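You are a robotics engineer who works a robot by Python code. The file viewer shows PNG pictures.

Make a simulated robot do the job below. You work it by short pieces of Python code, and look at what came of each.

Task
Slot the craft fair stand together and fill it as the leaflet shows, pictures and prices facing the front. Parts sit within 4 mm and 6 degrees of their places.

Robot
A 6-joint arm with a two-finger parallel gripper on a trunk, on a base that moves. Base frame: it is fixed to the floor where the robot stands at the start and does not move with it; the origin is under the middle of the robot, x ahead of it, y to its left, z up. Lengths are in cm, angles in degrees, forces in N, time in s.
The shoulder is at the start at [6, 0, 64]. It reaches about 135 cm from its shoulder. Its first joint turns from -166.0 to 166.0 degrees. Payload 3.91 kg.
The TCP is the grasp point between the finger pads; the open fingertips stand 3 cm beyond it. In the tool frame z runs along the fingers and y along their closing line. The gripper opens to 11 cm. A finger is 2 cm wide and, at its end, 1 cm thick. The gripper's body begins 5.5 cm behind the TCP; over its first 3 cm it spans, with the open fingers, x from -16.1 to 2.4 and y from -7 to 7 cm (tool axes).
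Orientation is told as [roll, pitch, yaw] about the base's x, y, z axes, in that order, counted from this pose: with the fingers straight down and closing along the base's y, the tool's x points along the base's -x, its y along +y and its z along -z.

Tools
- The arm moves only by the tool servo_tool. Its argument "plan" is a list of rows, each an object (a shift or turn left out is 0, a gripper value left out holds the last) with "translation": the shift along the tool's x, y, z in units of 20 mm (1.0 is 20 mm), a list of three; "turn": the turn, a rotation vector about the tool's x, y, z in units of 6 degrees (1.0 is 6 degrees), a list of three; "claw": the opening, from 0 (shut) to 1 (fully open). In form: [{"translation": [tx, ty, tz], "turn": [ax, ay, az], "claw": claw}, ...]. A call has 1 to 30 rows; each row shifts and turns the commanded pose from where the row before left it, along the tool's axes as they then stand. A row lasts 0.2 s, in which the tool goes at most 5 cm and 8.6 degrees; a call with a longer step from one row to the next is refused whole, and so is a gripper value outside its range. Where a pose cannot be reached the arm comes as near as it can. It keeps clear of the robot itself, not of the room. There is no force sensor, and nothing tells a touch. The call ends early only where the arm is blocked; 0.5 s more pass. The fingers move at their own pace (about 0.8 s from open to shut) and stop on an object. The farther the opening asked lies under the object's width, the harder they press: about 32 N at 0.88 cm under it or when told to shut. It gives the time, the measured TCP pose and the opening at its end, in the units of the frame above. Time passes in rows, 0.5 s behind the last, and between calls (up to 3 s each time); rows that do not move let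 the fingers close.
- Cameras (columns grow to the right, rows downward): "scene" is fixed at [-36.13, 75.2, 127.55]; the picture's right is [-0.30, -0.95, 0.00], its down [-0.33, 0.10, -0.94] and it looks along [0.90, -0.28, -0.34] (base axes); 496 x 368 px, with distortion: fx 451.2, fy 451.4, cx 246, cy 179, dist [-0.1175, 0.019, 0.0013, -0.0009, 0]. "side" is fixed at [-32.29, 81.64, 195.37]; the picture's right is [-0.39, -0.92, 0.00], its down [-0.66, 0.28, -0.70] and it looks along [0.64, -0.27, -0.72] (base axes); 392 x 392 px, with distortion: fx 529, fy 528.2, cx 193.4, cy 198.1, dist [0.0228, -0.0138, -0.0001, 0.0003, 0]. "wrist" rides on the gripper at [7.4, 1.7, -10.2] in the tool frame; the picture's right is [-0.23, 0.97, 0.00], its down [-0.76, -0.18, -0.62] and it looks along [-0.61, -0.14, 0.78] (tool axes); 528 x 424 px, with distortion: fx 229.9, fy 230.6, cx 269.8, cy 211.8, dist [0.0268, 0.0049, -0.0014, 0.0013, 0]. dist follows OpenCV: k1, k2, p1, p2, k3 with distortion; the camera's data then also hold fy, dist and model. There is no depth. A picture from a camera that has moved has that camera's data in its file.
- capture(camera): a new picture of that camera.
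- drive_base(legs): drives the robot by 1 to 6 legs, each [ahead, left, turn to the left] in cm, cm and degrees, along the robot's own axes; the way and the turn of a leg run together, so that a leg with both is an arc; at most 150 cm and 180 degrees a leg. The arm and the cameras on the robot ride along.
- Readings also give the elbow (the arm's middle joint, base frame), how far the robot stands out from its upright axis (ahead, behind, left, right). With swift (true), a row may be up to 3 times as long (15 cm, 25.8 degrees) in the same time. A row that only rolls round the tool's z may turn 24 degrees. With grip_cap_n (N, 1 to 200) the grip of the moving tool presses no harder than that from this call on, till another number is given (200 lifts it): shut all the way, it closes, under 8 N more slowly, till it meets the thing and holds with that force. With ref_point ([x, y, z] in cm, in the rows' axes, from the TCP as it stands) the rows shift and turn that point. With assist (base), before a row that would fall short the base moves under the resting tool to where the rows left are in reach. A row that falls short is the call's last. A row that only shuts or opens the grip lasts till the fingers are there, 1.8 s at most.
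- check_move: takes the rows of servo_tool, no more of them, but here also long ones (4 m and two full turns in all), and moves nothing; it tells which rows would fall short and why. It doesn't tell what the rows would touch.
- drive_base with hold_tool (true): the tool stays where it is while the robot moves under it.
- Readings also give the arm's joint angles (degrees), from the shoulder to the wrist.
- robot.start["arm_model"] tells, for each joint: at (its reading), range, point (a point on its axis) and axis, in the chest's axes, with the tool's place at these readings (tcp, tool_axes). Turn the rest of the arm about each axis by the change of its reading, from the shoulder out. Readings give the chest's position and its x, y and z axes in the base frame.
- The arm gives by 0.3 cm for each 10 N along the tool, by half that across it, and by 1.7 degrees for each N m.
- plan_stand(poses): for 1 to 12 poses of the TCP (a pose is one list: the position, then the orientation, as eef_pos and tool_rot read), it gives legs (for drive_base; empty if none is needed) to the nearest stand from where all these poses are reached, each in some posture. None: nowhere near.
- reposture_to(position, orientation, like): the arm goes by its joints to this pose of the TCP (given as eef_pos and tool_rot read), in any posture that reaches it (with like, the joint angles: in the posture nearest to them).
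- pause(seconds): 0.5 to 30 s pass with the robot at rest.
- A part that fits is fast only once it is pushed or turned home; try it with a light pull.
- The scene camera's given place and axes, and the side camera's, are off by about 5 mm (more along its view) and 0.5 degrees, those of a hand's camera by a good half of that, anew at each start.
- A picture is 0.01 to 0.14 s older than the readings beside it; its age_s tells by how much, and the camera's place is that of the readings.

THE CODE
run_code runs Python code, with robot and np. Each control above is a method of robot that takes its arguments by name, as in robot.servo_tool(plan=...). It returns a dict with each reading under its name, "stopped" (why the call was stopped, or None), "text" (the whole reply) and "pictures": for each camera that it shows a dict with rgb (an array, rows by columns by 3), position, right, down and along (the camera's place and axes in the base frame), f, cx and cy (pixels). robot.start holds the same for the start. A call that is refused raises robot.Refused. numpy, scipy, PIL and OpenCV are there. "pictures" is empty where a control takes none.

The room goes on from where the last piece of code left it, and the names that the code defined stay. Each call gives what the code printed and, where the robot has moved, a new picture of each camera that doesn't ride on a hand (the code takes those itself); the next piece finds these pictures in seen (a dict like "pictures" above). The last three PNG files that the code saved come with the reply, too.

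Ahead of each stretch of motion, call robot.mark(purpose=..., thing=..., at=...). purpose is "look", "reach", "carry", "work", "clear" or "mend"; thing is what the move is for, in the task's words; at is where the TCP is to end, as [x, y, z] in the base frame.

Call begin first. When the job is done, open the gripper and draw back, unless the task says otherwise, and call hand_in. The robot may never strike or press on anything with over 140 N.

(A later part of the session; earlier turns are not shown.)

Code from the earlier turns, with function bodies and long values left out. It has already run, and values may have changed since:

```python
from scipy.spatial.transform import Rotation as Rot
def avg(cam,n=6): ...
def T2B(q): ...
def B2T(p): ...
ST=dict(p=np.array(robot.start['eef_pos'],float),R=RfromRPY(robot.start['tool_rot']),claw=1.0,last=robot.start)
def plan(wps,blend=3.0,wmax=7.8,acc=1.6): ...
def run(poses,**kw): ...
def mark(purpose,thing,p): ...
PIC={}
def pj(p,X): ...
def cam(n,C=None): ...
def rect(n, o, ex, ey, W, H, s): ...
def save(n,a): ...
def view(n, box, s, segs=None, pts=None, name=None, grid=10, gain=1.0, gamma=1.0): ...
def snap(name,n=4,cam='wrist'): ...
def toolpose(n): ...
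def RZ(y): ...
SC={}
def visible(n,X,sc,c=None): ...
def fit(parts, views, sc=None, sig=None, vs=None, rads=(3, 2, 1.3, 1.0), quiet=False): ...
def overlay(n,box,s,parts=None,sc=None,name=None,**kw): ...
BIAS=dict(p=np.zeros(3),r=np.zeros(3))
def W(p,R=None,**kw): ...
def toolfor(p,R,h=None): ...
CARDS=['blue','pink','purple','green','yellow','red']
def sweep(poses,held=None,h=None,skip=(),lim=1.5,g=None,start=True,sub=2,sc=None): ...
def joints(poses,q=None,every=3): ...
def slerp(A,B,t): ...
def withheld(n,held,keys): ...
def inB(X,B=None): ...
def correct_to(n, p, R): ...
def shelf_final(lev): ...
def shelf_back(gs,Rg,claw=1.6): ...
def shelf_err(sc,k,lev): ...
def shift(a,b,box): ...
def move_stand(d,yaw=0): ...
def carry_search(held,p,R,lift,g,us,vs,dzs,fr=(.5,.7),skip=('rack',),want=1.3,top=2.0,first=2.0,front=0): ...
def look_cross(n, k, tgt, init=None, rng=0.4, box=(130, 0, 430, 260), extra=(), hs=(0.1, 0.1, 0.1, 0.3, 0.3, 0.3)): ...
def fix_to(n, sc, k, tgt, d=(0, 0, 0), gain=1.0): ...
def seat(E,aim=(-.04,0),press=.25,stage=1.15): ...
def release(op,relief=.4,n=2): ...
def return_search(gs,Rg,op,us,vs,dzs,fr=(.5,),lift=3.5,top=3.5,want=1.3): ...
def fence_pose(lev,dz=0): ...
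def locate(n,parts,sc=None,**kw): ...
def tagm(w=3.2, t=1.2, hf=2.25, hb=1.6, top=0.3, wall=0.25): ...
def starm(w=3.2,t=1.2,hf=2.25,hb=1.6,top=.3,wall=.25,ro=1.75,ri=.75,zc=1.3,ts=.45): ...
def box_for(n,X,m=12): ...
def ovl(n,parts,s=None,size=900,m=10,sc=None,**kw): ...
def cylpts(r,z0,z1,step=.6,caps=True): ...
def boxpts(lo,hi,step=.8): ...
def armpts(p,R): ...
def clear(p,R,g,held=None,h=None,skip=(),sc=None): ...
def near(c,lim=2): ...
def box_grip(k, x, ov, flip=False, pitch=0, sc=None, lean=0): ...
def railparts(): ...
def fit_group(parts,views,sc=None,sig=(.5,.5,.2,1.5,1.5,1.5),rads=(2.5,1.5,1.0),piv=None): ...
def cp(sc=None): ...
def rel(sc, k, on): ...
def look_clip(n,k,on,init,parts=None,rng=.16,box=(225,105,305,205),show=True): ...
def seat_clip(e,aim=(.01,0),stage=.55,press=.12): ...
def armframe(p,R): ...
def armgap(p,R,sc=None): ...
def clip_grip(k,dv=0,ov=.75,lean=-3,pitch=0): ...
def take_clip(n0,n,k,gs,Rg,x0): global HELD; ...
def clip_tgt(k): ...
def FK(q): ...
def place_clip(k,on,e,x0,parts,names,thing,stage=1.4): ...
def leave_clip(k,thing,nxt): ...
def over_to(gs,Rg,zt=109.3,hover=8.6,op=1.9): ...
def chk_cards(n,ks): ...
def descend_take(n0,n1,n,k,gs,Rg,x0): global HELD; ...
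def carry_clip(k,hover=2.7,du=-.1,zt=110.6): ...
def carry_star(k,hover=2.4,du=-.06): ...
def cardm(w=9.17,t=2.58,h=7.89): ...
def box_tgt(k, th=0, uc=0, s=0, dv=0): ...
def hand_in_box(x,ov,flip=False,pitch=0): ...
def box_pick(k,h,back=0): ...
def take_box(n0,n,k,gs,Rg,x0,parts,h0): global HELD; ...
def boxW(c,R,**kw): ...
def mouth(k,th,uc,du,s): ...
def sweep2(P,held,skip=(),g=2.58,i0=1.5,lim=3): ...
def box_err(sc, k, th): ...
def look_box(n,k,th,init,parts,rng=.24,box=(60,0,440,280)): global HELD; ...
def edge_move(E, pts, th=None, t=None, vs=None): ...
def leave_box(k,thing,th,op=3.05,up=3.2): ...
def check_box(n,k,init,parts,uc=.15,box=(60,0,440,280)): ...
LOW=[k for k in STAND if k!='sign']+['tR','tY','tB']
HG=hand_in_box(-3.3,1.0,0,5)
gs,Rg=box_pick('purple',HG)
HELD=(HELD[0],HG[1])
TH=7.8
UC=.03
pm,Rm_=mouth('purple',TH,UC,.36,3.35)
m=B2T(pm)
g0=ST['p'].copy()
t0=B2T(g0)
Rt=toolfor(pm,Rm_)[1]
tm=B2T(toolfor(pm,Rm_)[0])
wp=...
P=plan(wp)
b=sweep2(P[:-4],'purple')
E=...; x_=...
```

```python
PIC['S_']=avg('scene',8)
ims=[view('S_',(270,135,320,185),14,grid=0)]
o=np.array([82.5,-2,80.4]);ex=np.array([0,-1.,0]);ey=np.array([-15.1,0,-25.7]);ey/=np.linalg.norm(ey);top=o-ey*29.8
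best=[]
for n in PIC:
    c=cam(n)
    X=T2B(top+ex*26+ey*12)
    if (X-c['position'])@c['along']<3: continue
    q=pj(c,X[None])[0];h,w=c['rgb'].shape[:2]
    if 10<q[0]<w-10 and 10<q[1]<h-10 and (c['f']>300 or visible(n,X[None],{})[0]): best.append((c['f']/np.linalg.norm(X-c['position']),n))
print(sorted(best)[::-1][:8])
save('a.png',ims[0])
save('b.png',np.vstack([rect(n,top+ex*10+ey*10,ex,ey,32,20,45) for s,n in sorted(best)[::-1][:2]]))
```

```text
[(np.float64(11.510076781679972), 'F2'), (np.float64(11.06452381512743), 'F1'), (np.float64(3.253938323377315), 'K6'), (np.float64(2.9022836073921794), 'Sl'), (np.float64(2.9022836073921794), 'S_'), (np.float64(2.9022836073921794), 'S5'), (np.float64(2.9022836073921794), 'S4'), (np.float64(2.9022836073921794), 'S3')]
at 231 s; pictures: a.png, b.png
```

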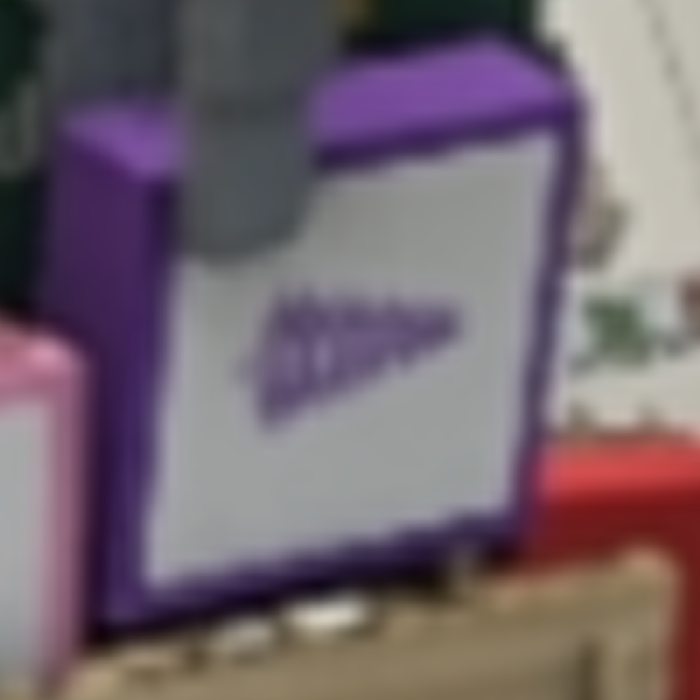

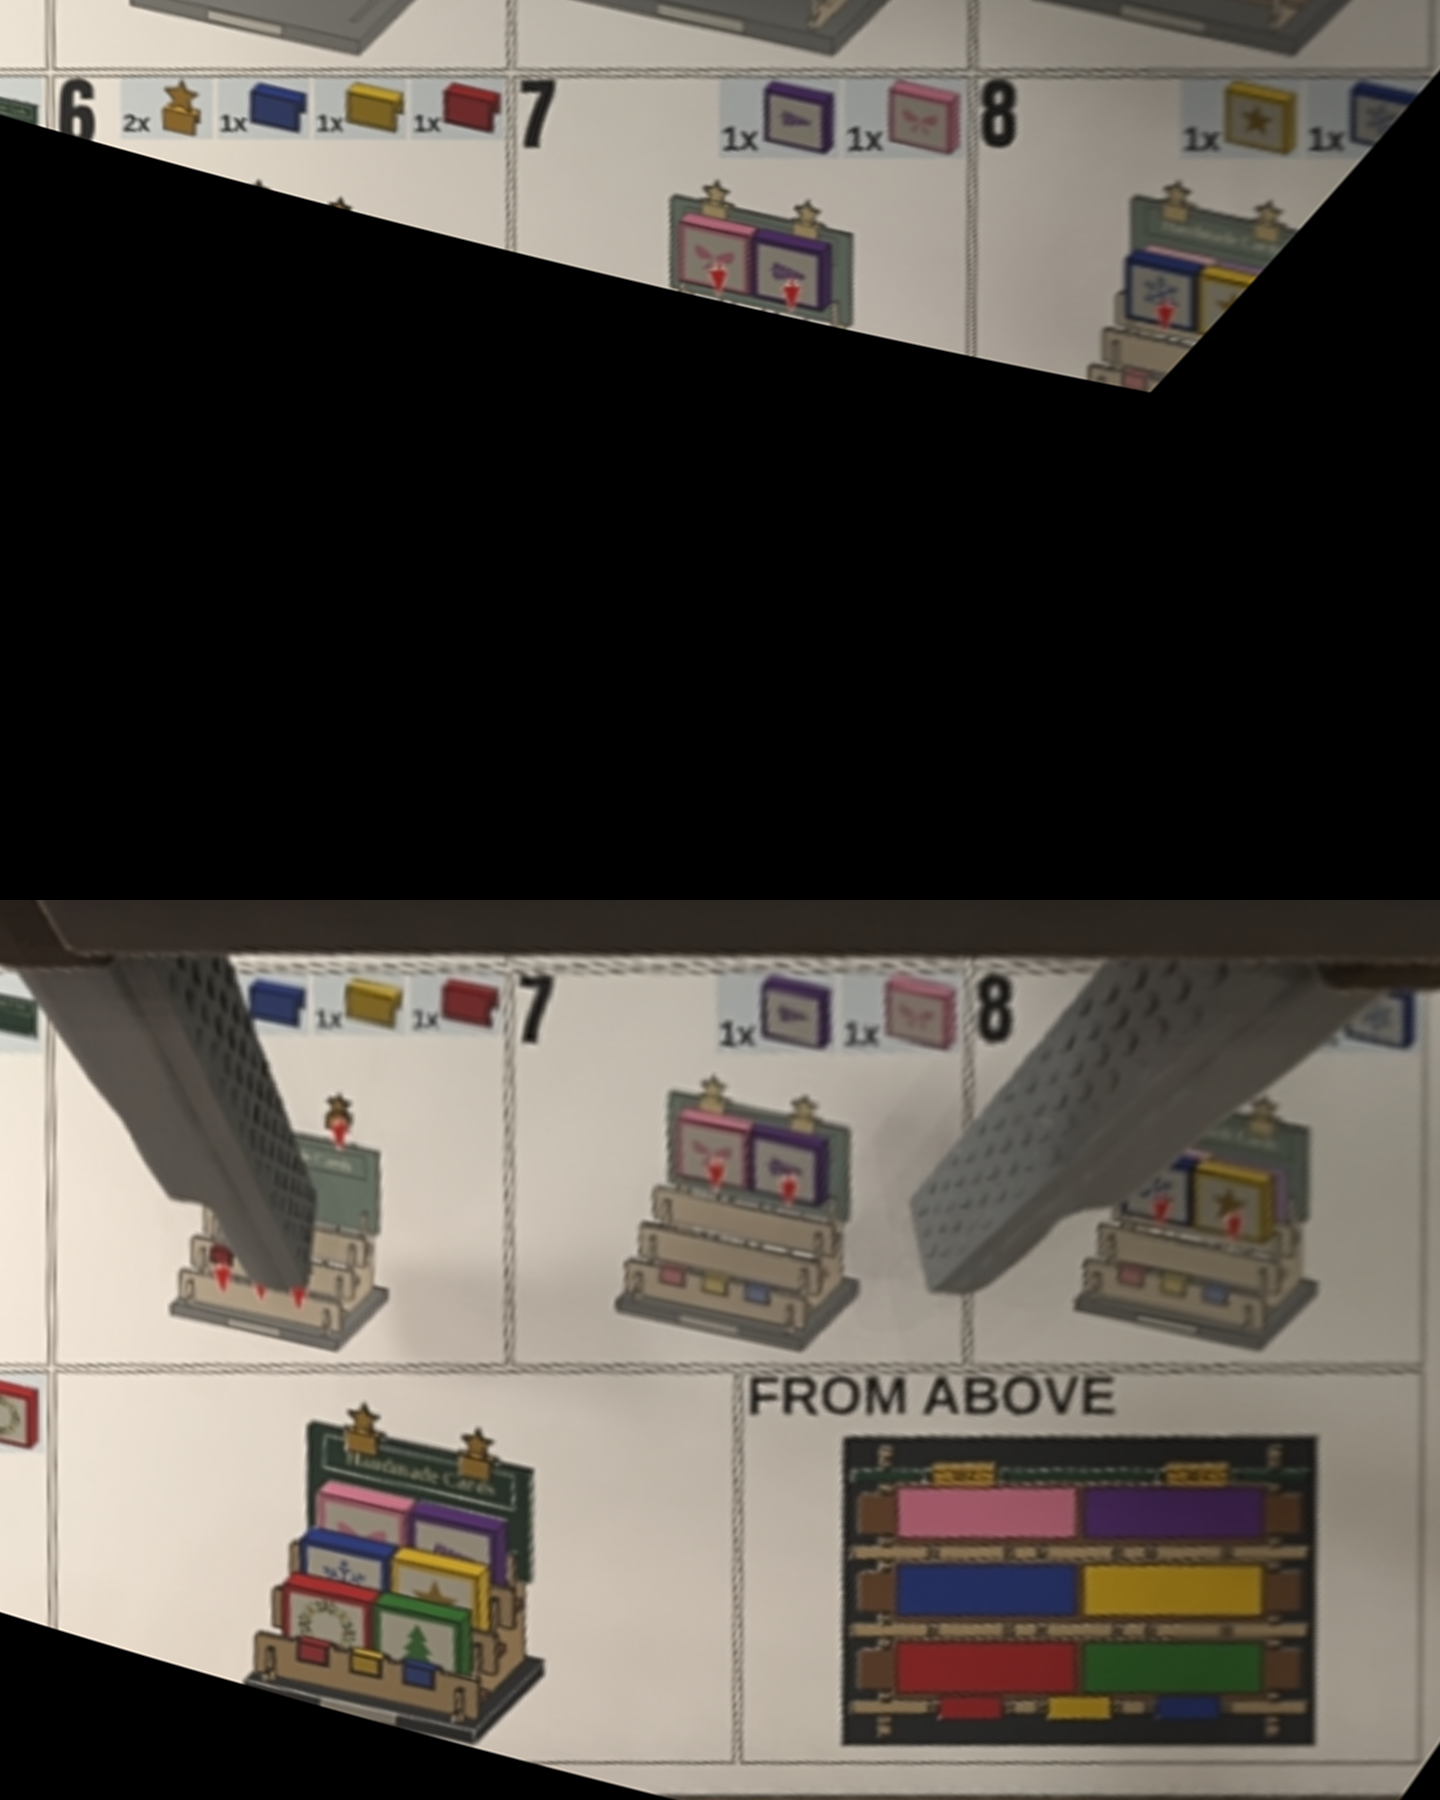

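```python
edge_move(E,[(0,0,2.9),(.04,0,1.2),(.04,0,.25)],vs=[.4,.7,.5])
x_,sc,E=look_box('K13','purple',TH,x_,LOW+['pink','sign'],rng=.16)
```

```text
t 232.4  TCP(table) [ 63.08  21.4  100.49] err(table) [-0.16 -0.41  0.04] rot err(table) [0.06 0.43 0.18] grip 2.53 J [-46.3, -10.2, 0.0, 107.5, -8.6, 78.7, 122.4]  
asked 3.10 got 3.01
K13 pose-cmd [-0.18 -0.32  0.09] [0.04 0.39 0.18]
locate K13 true-read [ 0.26  0.12 -0.16 -0.06  0.08  0.1 ] sd [0.01 0.01 0.02 0.05 0.06 0.04] n 1024 med 0.35
in hand purple [-2.61 -0.06 10.19] [-0.14  4.75 -0.05]
front bottom edge (left,right) [-0.05 -0.01  0.19] [-0.04 -0.01  0.25] lean 7.5
part-fA 0.05, part-sh1 0.17, part-p1 0.31, fing-sign 0.34, tip-sign 0.37, part-pink 0.44, part-sign 0.59, tip-pink 0.78
at 232 s; pictures: scene, side, a.png, b.png
```

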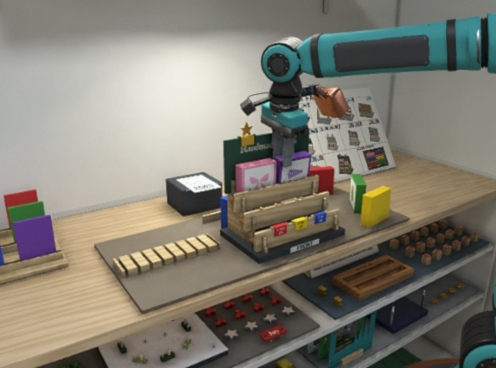

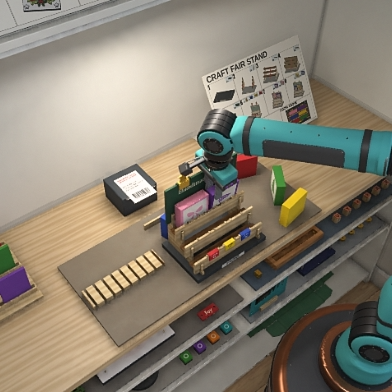

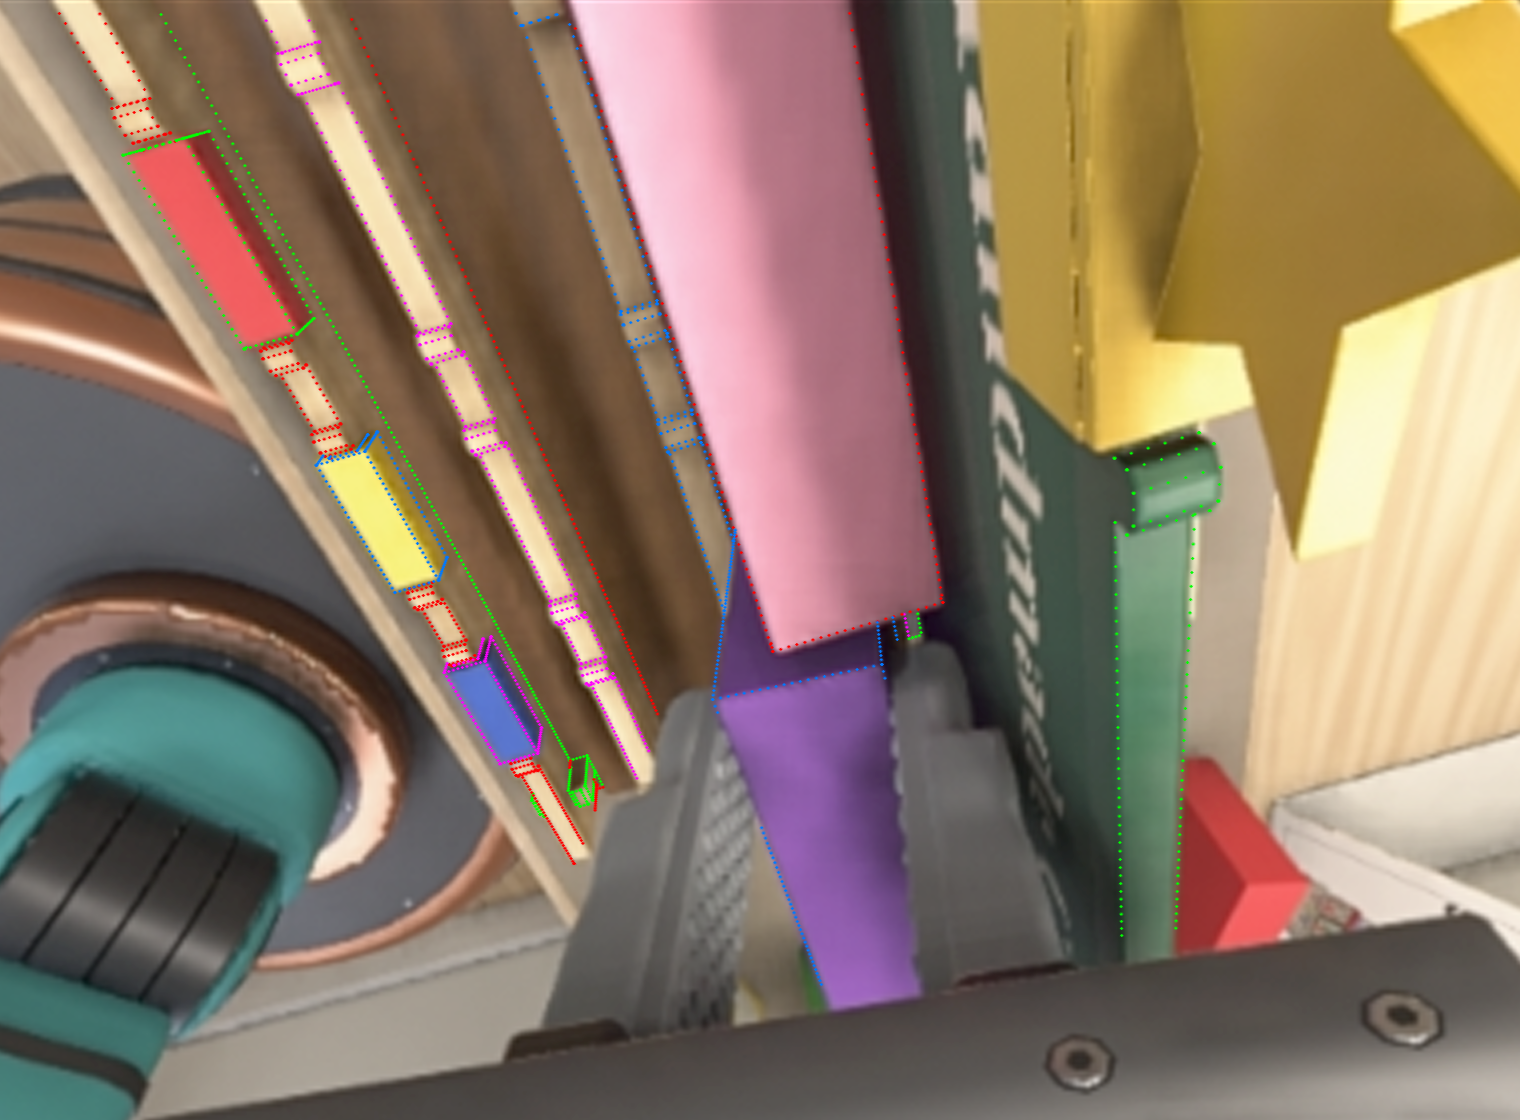

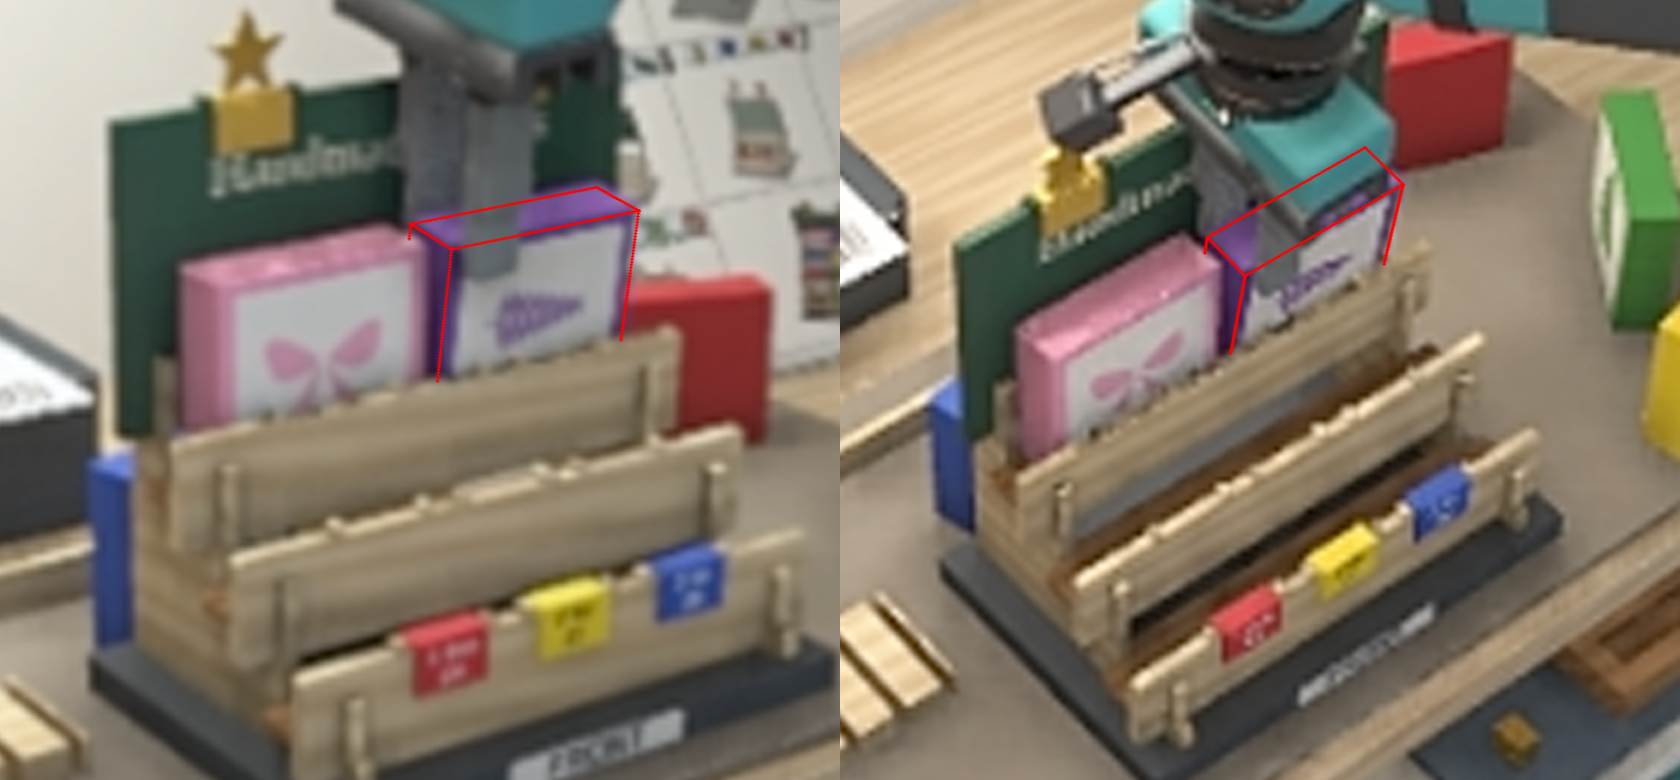

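```python
edge_move(E,[(-.02,0,-.04)],vs=[.3])
def ease_plan(steps,rear=+1):
    # steps: (du,dz) of the rear fingertip's inner corner, extra forward lean, opening; one row each
    p0,R0_=ST['p'].copy(),ST['R'].copy();Q0=p0+R0_@[0,rear*1.2925,3];P=[]
    for du,dz,dl,g in steps:
        R=Rot.from_rotvec(np.radians(T2B([0,-dl,0]))).as_matrix()@R0_;P.append((Q0+T2B([du,0,dz])-R@[0,rear*g/2,3],R,g/11))
    return P
steps=[(.2,.03,0,3.0),(.21,.04,1.5,3.1),(.25,.1,3.2,3.3),(.3,.25,4.8,3.5),(.33,.45,5.5,3.6),(.34,.65,5.5,3.6),(.33,.85,5.5,3.6),(.3,1.1,5.5,3.6),(.2,1.6,5.5,3.6),(0,2.5,5.5,3.6),(-.15,3.1,5.5,3.6)]
P=ease_plan(steps)
tp,tR=toolpose('K13');off=tp-PIC['K13']['cmd'][0];dR=tR@PIC['K13']['cmd'][1].T
for p,R,c in P: print(inB(p+off+dR@R@[0,c*5.5,3]),'lean %.1f'%np.degrees(np.arcsin(B2T((dR@R)[:,2])[0])),near(clear(p+off,dR@R,c*11,skip=('purple',)),1.3))
```

```text
t 233.0  TCP(table) [ 63.02  21.57 100.27] err(table) [-0.24 -0.25  0.08] rot err(table) [0.06 0.43 0.18] grip 2.53 J [-46.4, -10.2, 0.0, 107.7, -8.6, 78.5, 122.4]  
asked 0.26 got 0.22
[ 4.58 -1.56 15.01] lean 7.6 fing-sign 0.11, tip-sign 0.14, tip-pink 0.74, body-starR 1.28
[ 4.59 -1.56 15.02] lean 9.1 tip-sign 0.13, fing-sign 0.18, tip-pink 0.74
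[ 4.63 -1.56 15.08] lean 10.8 tip-sign 0.09, fing-sign 0.22, tip-pink 0.75
[ 4.69 -1.56 15.23] lean 12.4 tip-sign 0.05, fing-sign 0.25, tip-pink 0.77
[ 4.72 -1.56 15.42] lean 13.1 tip-sign 0.02, fing-sign 0.26, tip-pink 0.79
[ 4.73 -1.56 15.62] lean 13.1 tip-sign 0.01, fing-sign 0.25, tip-pink 0.80
[ 4.72 -1.56 15.82] lean 13.1 tip-sign 0.02, fing-sign 0.26, tip-pink 0.82
[ 4.69 -1.56 16.07] lean 13.1 tip-sign 0.05, fing-sign 0.29, tip-pink 0.87
[ 4.59 -1.56 16.57] lean 13.1 tip-sign 0.16, fing-sign 0.40, tip-pink 1.13
[ 4.39 -1.56 17.47] lean 13.1 tip-sign 0.36, fing-sign 0.60
[ 4.24 -1.56 18.07] lean 13.1 tip-sign 0.51, fing-sign 0.75
at 233 s; pictures: scene, side
```

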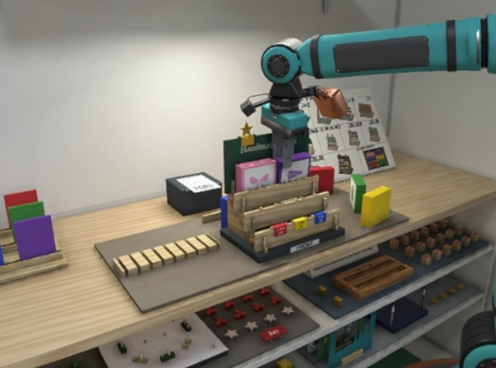

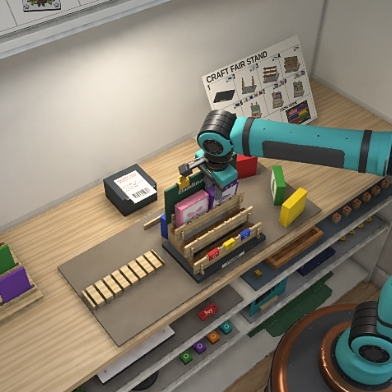

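```python
steps=[(.22,.03,0,3.03),(.22,.03,0,3.03),(.17,.05,1.6,3.03),(.17,.1,3.3,3.03),(.2,.25,4.8,3.03),(.23,.45,5.5,3.03),(.24,.65,5.5,3.03),(.23,.85,5.5,3.03),(.2,1.1,5.5,3.03),(.1,1.6,5.5,3.03),(-.1,2.5,5.5,3.03),(-.25,3.1,5.5,3.03)]
P=ease_plan(steps);mark('clear','purple card box',P[-1][0]);run(P)
x_=check_box('K14','purple',x_,LOW+['pink','sign'],uc=.1)
print(box_err(SC,'purple',0))
```

```text
t 236.1  TCP(table) [ 62.38  21.54 103.15] err(table) [-0.16 -0.28  0.08] rot err(table) [-0.06  0.05  0.19] grip 3.05 J [-48.0, -12.6, 0.0, 107.2, -11.9, 76.8, 124.8]  
K14 pose-cmd [-0.19 -0.31  0.09] [-0.03  0.03  0.18]
locate K14 true-read [ 0.19  0.1  -0.15 -0.03  0.14  0.06] sd [0.01 0.01 0.02 0.05 0.06 0.03] n 1764 med 0.40
purple [64.59 18.2  90.17] [ -0.28  -0.02 -89.76] d [-0.09 -0.15  0.02 -0.28 -0.02  0.3 ] sd [0.05 0.02 0.04 0.2  0.24 0.21] {'K14': (196, 0.2), 'S_': (118, 0.46), 'D_': (140, 0.45)}
centre error [-0.05  0.09  0.02] rot [-0.02  0.28  0.3 ]
(array([[-0.07,  0.08,  0.02],
       [-0.02,  0.08,  0.03]]), np.float64(-0.2781824236981548))
at 236 s; pictures: scene, side, a.png, b.png
```

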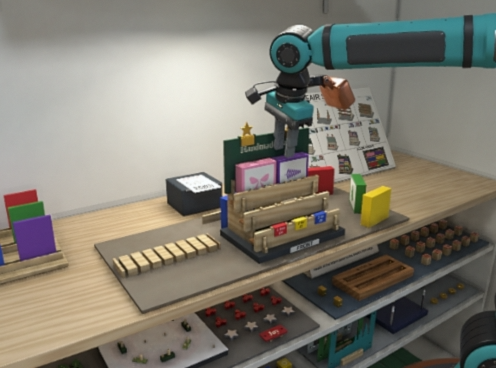

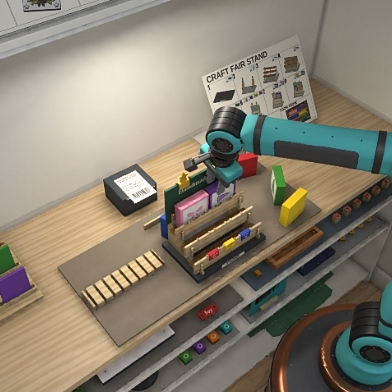

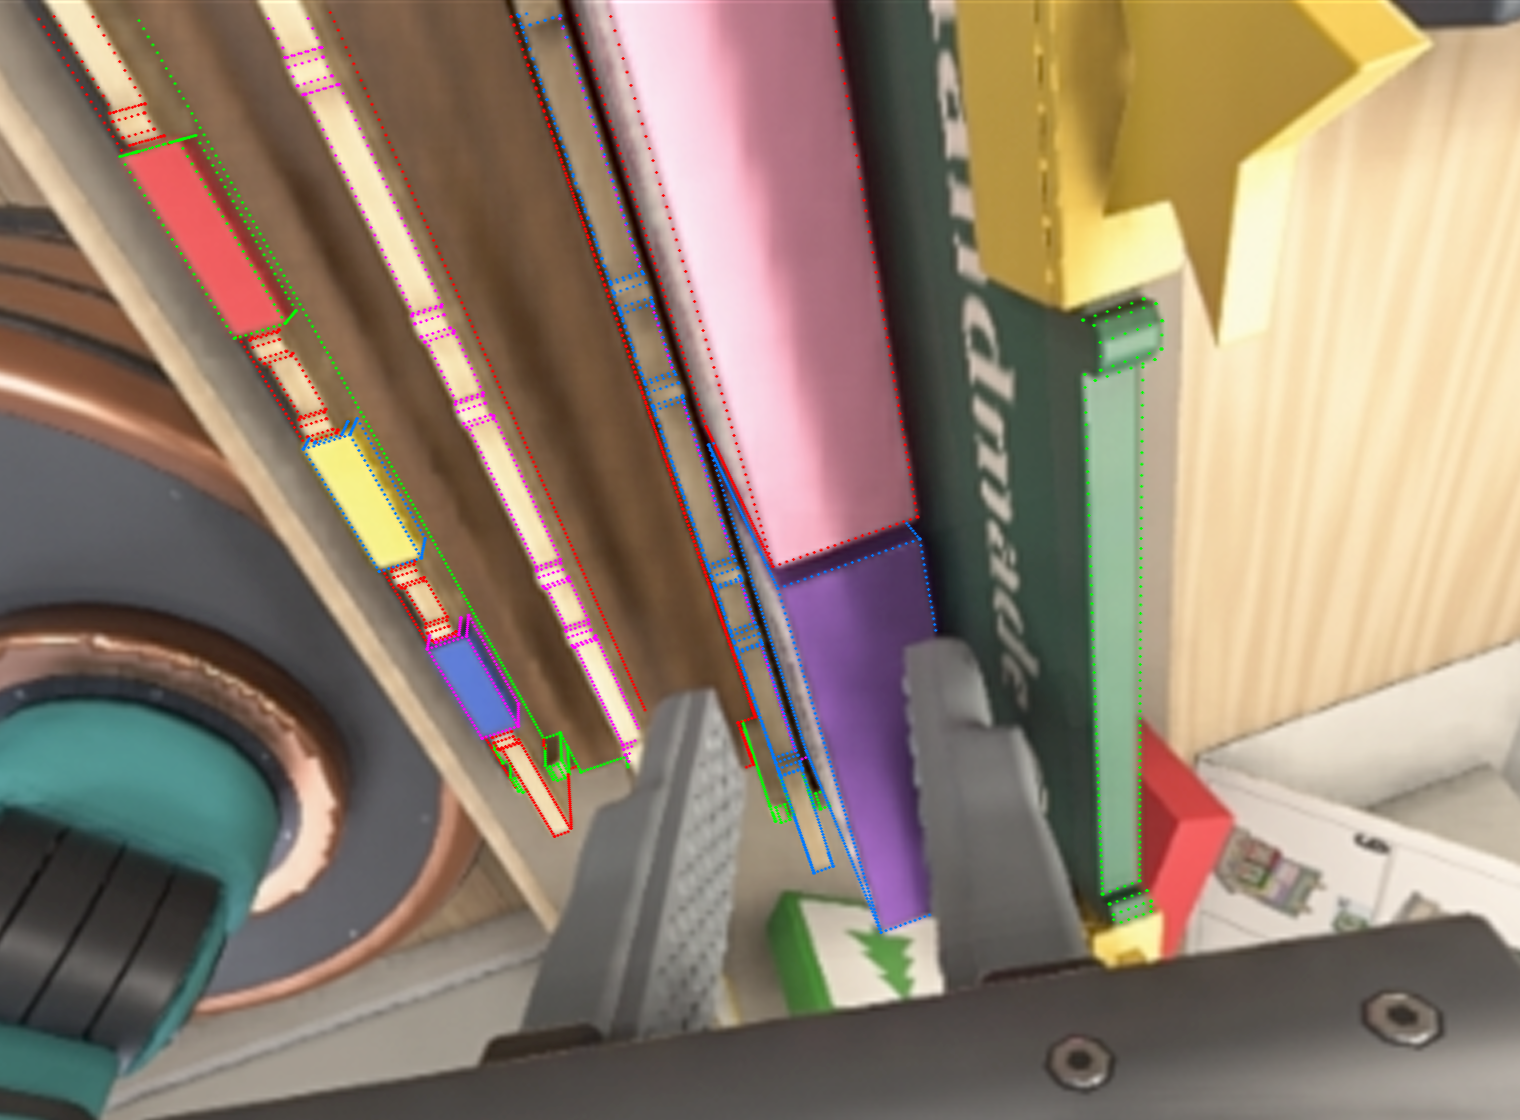

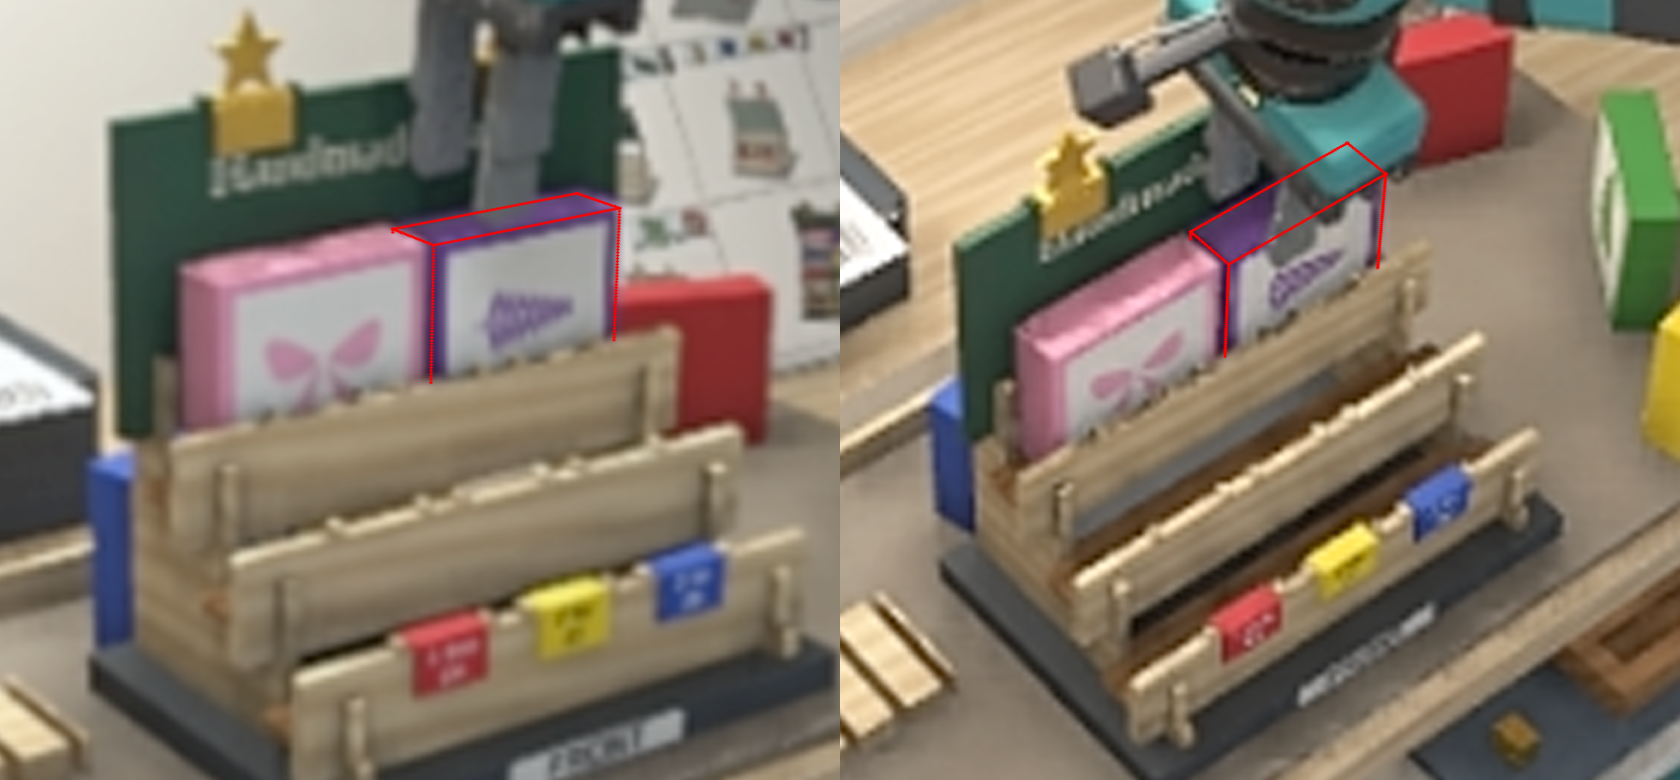

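```python
SC['purple'][1:]=box_tgt('purple',0,-.03,0,.07)
for x,pt,back in [(3.5,0,3),(3.5,0,4),(3.5,0,5),(3.5,-3,4),(3.5,-3,5)]:
    h=hand_in_box(x,1.25,0,pt);p,R=box_pick('blue',h,back);print(x,pt,back,B2T(p),near(clear(p,R,4.7),2.5))
    for th,uc in [(3.5,.05)]:
        p,R=toolfor(*box_tgt('blue',th,uc,.02),h);print('     place',th,near(clear(p,R,2.58,'blue',h,skip=('sh2',)),2))
```

```text
3.5 0 3 [73.07 24.86 90.41] tip-blue 0.65, body-sign 0.66, body-pink 1.71, fing-blue 1.82, arm-starL 1.96, body-starL 2.19, fing-sign 2.20, body-purple 2.40
     place 3.5 part-fB 0.30, part-p2 0.32, part-fA 0.44, fing-pink 0.52, fing-purple 0.68, tip-pink 0.77, tip-purple 0.88, tip-fA 0.95, part-sh1 1.17, body-starL 1.21, body-sign 1.29, part-pink 1.51, part-purple 1.56
3.5 0 4 [73.24 24.9  90.42] tip-blue 0.52, body-sign 0.93, fing-blue 1.82, body-pink 1.98, arm-starL 2.32, body-starL 2.36, fing-sign 2.44
     place 3.5 part-fB 0.30, part-p2 0.32, part-fA 0.44, fing-pink 0.52, fing-purple 0.68, tip-pink 0.77, tip-purple 0.88, tip-fA 0.95, part-sh1 1.17, body-starL 1.21, body-sign 1.29, part-pink 1.51, part-purple 1.56
3.5 0 5 [73.4  24.93 90.43] tip-blue 0.39, body-sign 1.19, fing-blue 1.84, body-pink 2.25, body-starL 2.43
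     place 3.5 part-fB 0.30, part-p2 0.32, part-fA 0.44, fing-pink 0.52, fing-purple 0.68, tip-pink 0.77, tip-purple 0.88, tip-fA 0.95, part-sh1 1.17, body-starL 1.21, body-sign 1.29, part-pink 1.51, part-purple 1.56
3.5 -3 4 [73.27 24.74 90.42] tip-blue 0.51, body-sign 1.03, fing-blue 1.77, body-pink 2.08, arm-starR 2.12
     place 3.5 part-fB 0.30, part-p2 0.32, part-fA 0.44, fing-pink 0.52, fing-purple 0.59, tip-pink 0.77, tip-purple 0.88, tip-fA 0.98, part-sh1 1.17, body-sign 1.28, part-pink 1.51, body-starL 1.52, part-purple 1.56
3.5 -3 5 [73.44 24.78 90.43] tip-blue 0.39, body-sign 1.29, fing-blue 1.79, arm-starR 2.19, body-pink 2.35
     place 3.5 part-fB 0.30, part-p2 0.32, part-fA 0.44, fing-pink 0.52, fing-purple 0.59, tip-pink 0.77, tip-purple 0.88, tip-fA 0.98, part-sh1 1.17, body-sign 1.28, part-pink 1.51, body-starL 1.52, part-purple 1.56
at 236 s; pictures: none, as the robot has not moved
```

```python
BIAS['p']=T2B([.1,0,.1]); BIAS['r']=T2B(np.radians([.05,0,.1]))
HG=hand_in_box(3.5,1.25,0,-2);gs,Rg=box_pick('blue',HG,5)
p0=ST['p'].copy();a=B2T(p0);b=B2T(gs)
wp=[dict(p=T2B([a[0]-.6,a[1]+.8,110.8]),R=slerp(ST['R'],Rg,.25),b=3),W(gs-20*Rg[:,2]+T2B([0,-1,0]),Rg,b=5,claw=4.8/11),W(gs-8*Rg[:,2],b=1),W(gs-2.4*Rg[:,2],v=2)]
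P=plan(wp);b=sweep(P,lim=3,sub=3);joints(P)
for q,R,c in P: print(B2T(q),round(c*11,1),near(clear(q+BIAS['p'],R,c*11),2.2))
```

```text
12 rows; nearest: tip-sign 0.63@0.333333, fing-sign 0.94@0.333333, tip-blue 1.44@12, body-sign 1.47@12, body-starL 2.07@12, tip-starR 2.20@0.333333, fing-starR 2.45@0.333333, body-pink 2.66@12, tip-purple 2.70@0.333333, tip-pink 2.77@0.333333
J min [-48. -13.   0.  85. -12.  77. 102.] max [-39.   4.   0. 107.   3.  95. 125.] step [3. 5. 0. 6. 4. 5. 6.] end [-40.   4.   0. 101.   3.  80. 102.]
[ 62.43  21.97 104.5 ] 3.0 tip-sign 0.74, fing-sign 1.59
[ 62.21  22.26 107.33] 3.0 tip-sign 1.60
[ 63.6   22.71 110.53] 3.2 
[ 67.5   22.99 110.57] 3.8 
[ 71.41  23.27 110.31] 4.3 
[ 74.41  23.69 108.09] 4.8 
[ 74.62  24.11 104.23] 4.8 
[ 74.26  24.49 100.41] 4.8 
[74.01 24.71 97.63] 4.8 body-sign 1.90, body-starL 2.17
[73.83 24.74 95.74] 4.8 body-sign 1.74, body-starL 2.08
[73.66 24.77 93.88] 4.8 body-sign 1.57, body-starL 2.07
[73.55 24.79 92.72] 4.8 tip-blue 1.44, body-sign 1.47, body-starL 2.07
at 236 s; pictures: none, as the robot has not moved
```

```python
mark('reach','blue card box',gs);run(P)
snap('K15');x_=locate('K15',['blue','base','p2','rail','sign','sh1'],init=[.33,.2,.1,0,0,0],rng=.32)
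print('TCP true',B2T(toolpose('K15')[0]),'want',B2T(gs));print(near(clear(*toolpose('K15'),4.8),2))
overlay('K15',(60,0,440,280),4,parts=['blue','base','p2','rail','sign'],name='a.png',grid=0,gamma=.8)
```

```text
t 238.9  TCP(table) [73.25 24.77 92.77] err(table) [-0.3  -0.02  0.05] rot err(table) [-0.04  0.06  0.26] grip 4.86 J [-40.2, 3.7, 0.0, 101.1, 3.0, 79.6, 101.9]  
K15 pose-cmd [-0.23 -0.05  0.  ] [-0.08  0.09  0.24]
locate K15 true-read [ 0.32  0.13 -0.01  0.03 -0.09  0.17] sd [0.02 0.01 0.02 0.05 0.1  0.07] n 862 med 0.41
TCP true [73.64 24.86 92.71] want [73.43 24.83 90.43]
tip-blue 1.33, body-sign 1.45
at 239 s; pictures: scene, side, a.png
```

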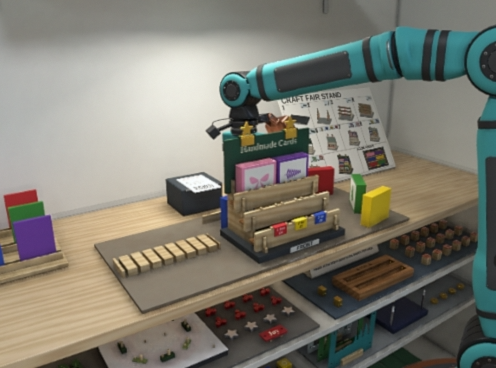

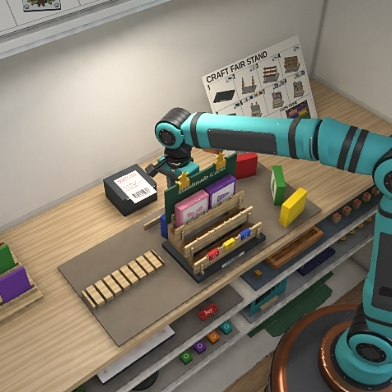

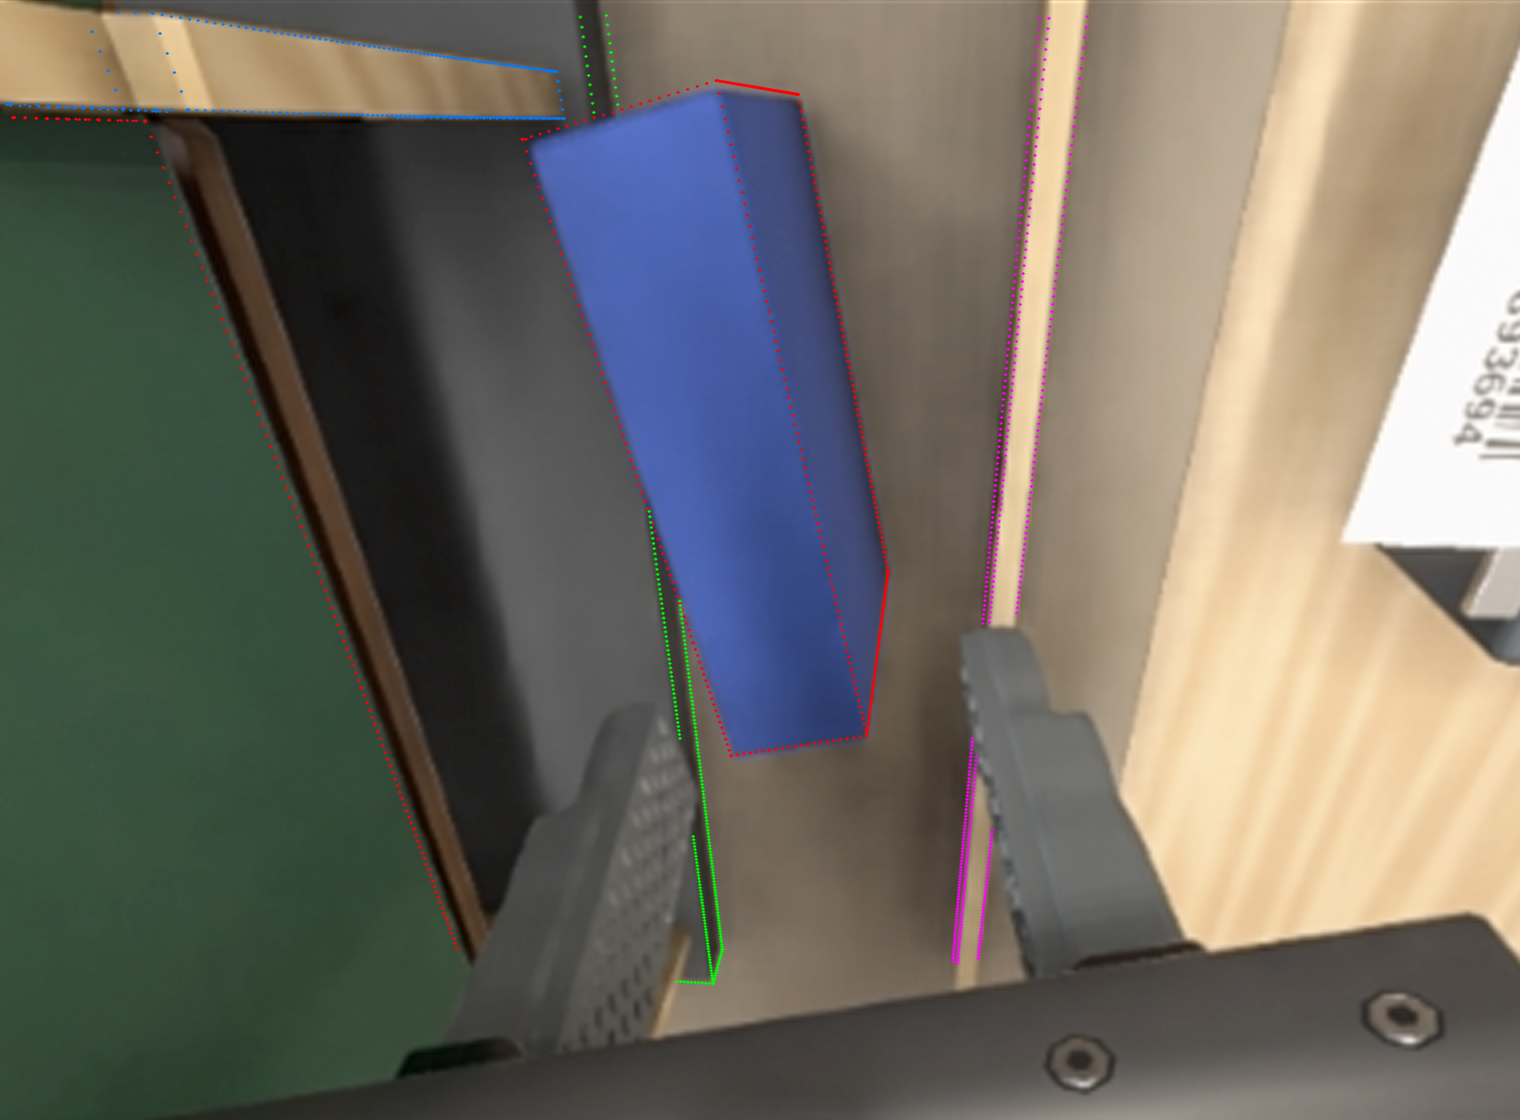

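```python
x_=take_box('K15','K16','blue',gs-[0,0,.08],Rg,x_,['base','p2','rail','sign','sh1'],HG)
PIC['S_']=avg('scene');overlay('S_',(205,100,345,250),7,parts=['sign','pink','purple','starL','starR'],name='b.png',grid=0,gamma=.8)
```

```text
t 239.7  TCP(table) [73.31 24.43 90.34] err(table) [-0.08 -0.33 -0.01] rot err(table) [-0.14  0.06 -0.13] grip 4.86 J [-40.1, 4.0, 0.0, 103.2, 3.0, 77.2, 102.2]  
went 2.43 of 2.36
t 240.8  TCP(table) [73.24 24.36 90.43] err(table) [-0.14 -0.41  0.08] rot err(table) [-0.03 -0.02  0.07] grip 2.53 J [-40.1, 3.9, 0.0, 103.3, 3.0, 77.1, 102.1]  
K16 pose-cmd [-0.18 -0.32  0.06] [-0.07 -0.07  0.05]
locate K16 true-read [ 0.3   0.16  0.05 -0.07 -0.06  0.07] sd [0.02 0.01 0.02 0.05 0.12 0.08] n 493 med 0.24
blue [71.93 28.06 80.8 ] [ -4.78  -0.21 -78.3 ] d [-0.11  0.04 -0.06  0.13 -0.09  0.08] sd [0.05 0.03 0.03 0.21 0.39 0.19] {'K16': (186, 0.31)}
in hand blue [ 3.37 -0.01  9.82] [ 0.13 -2.09  0.08]
planned [3.27 0.   9.76]
at 241 s; pictures: scene, side, a.png, b.png
```

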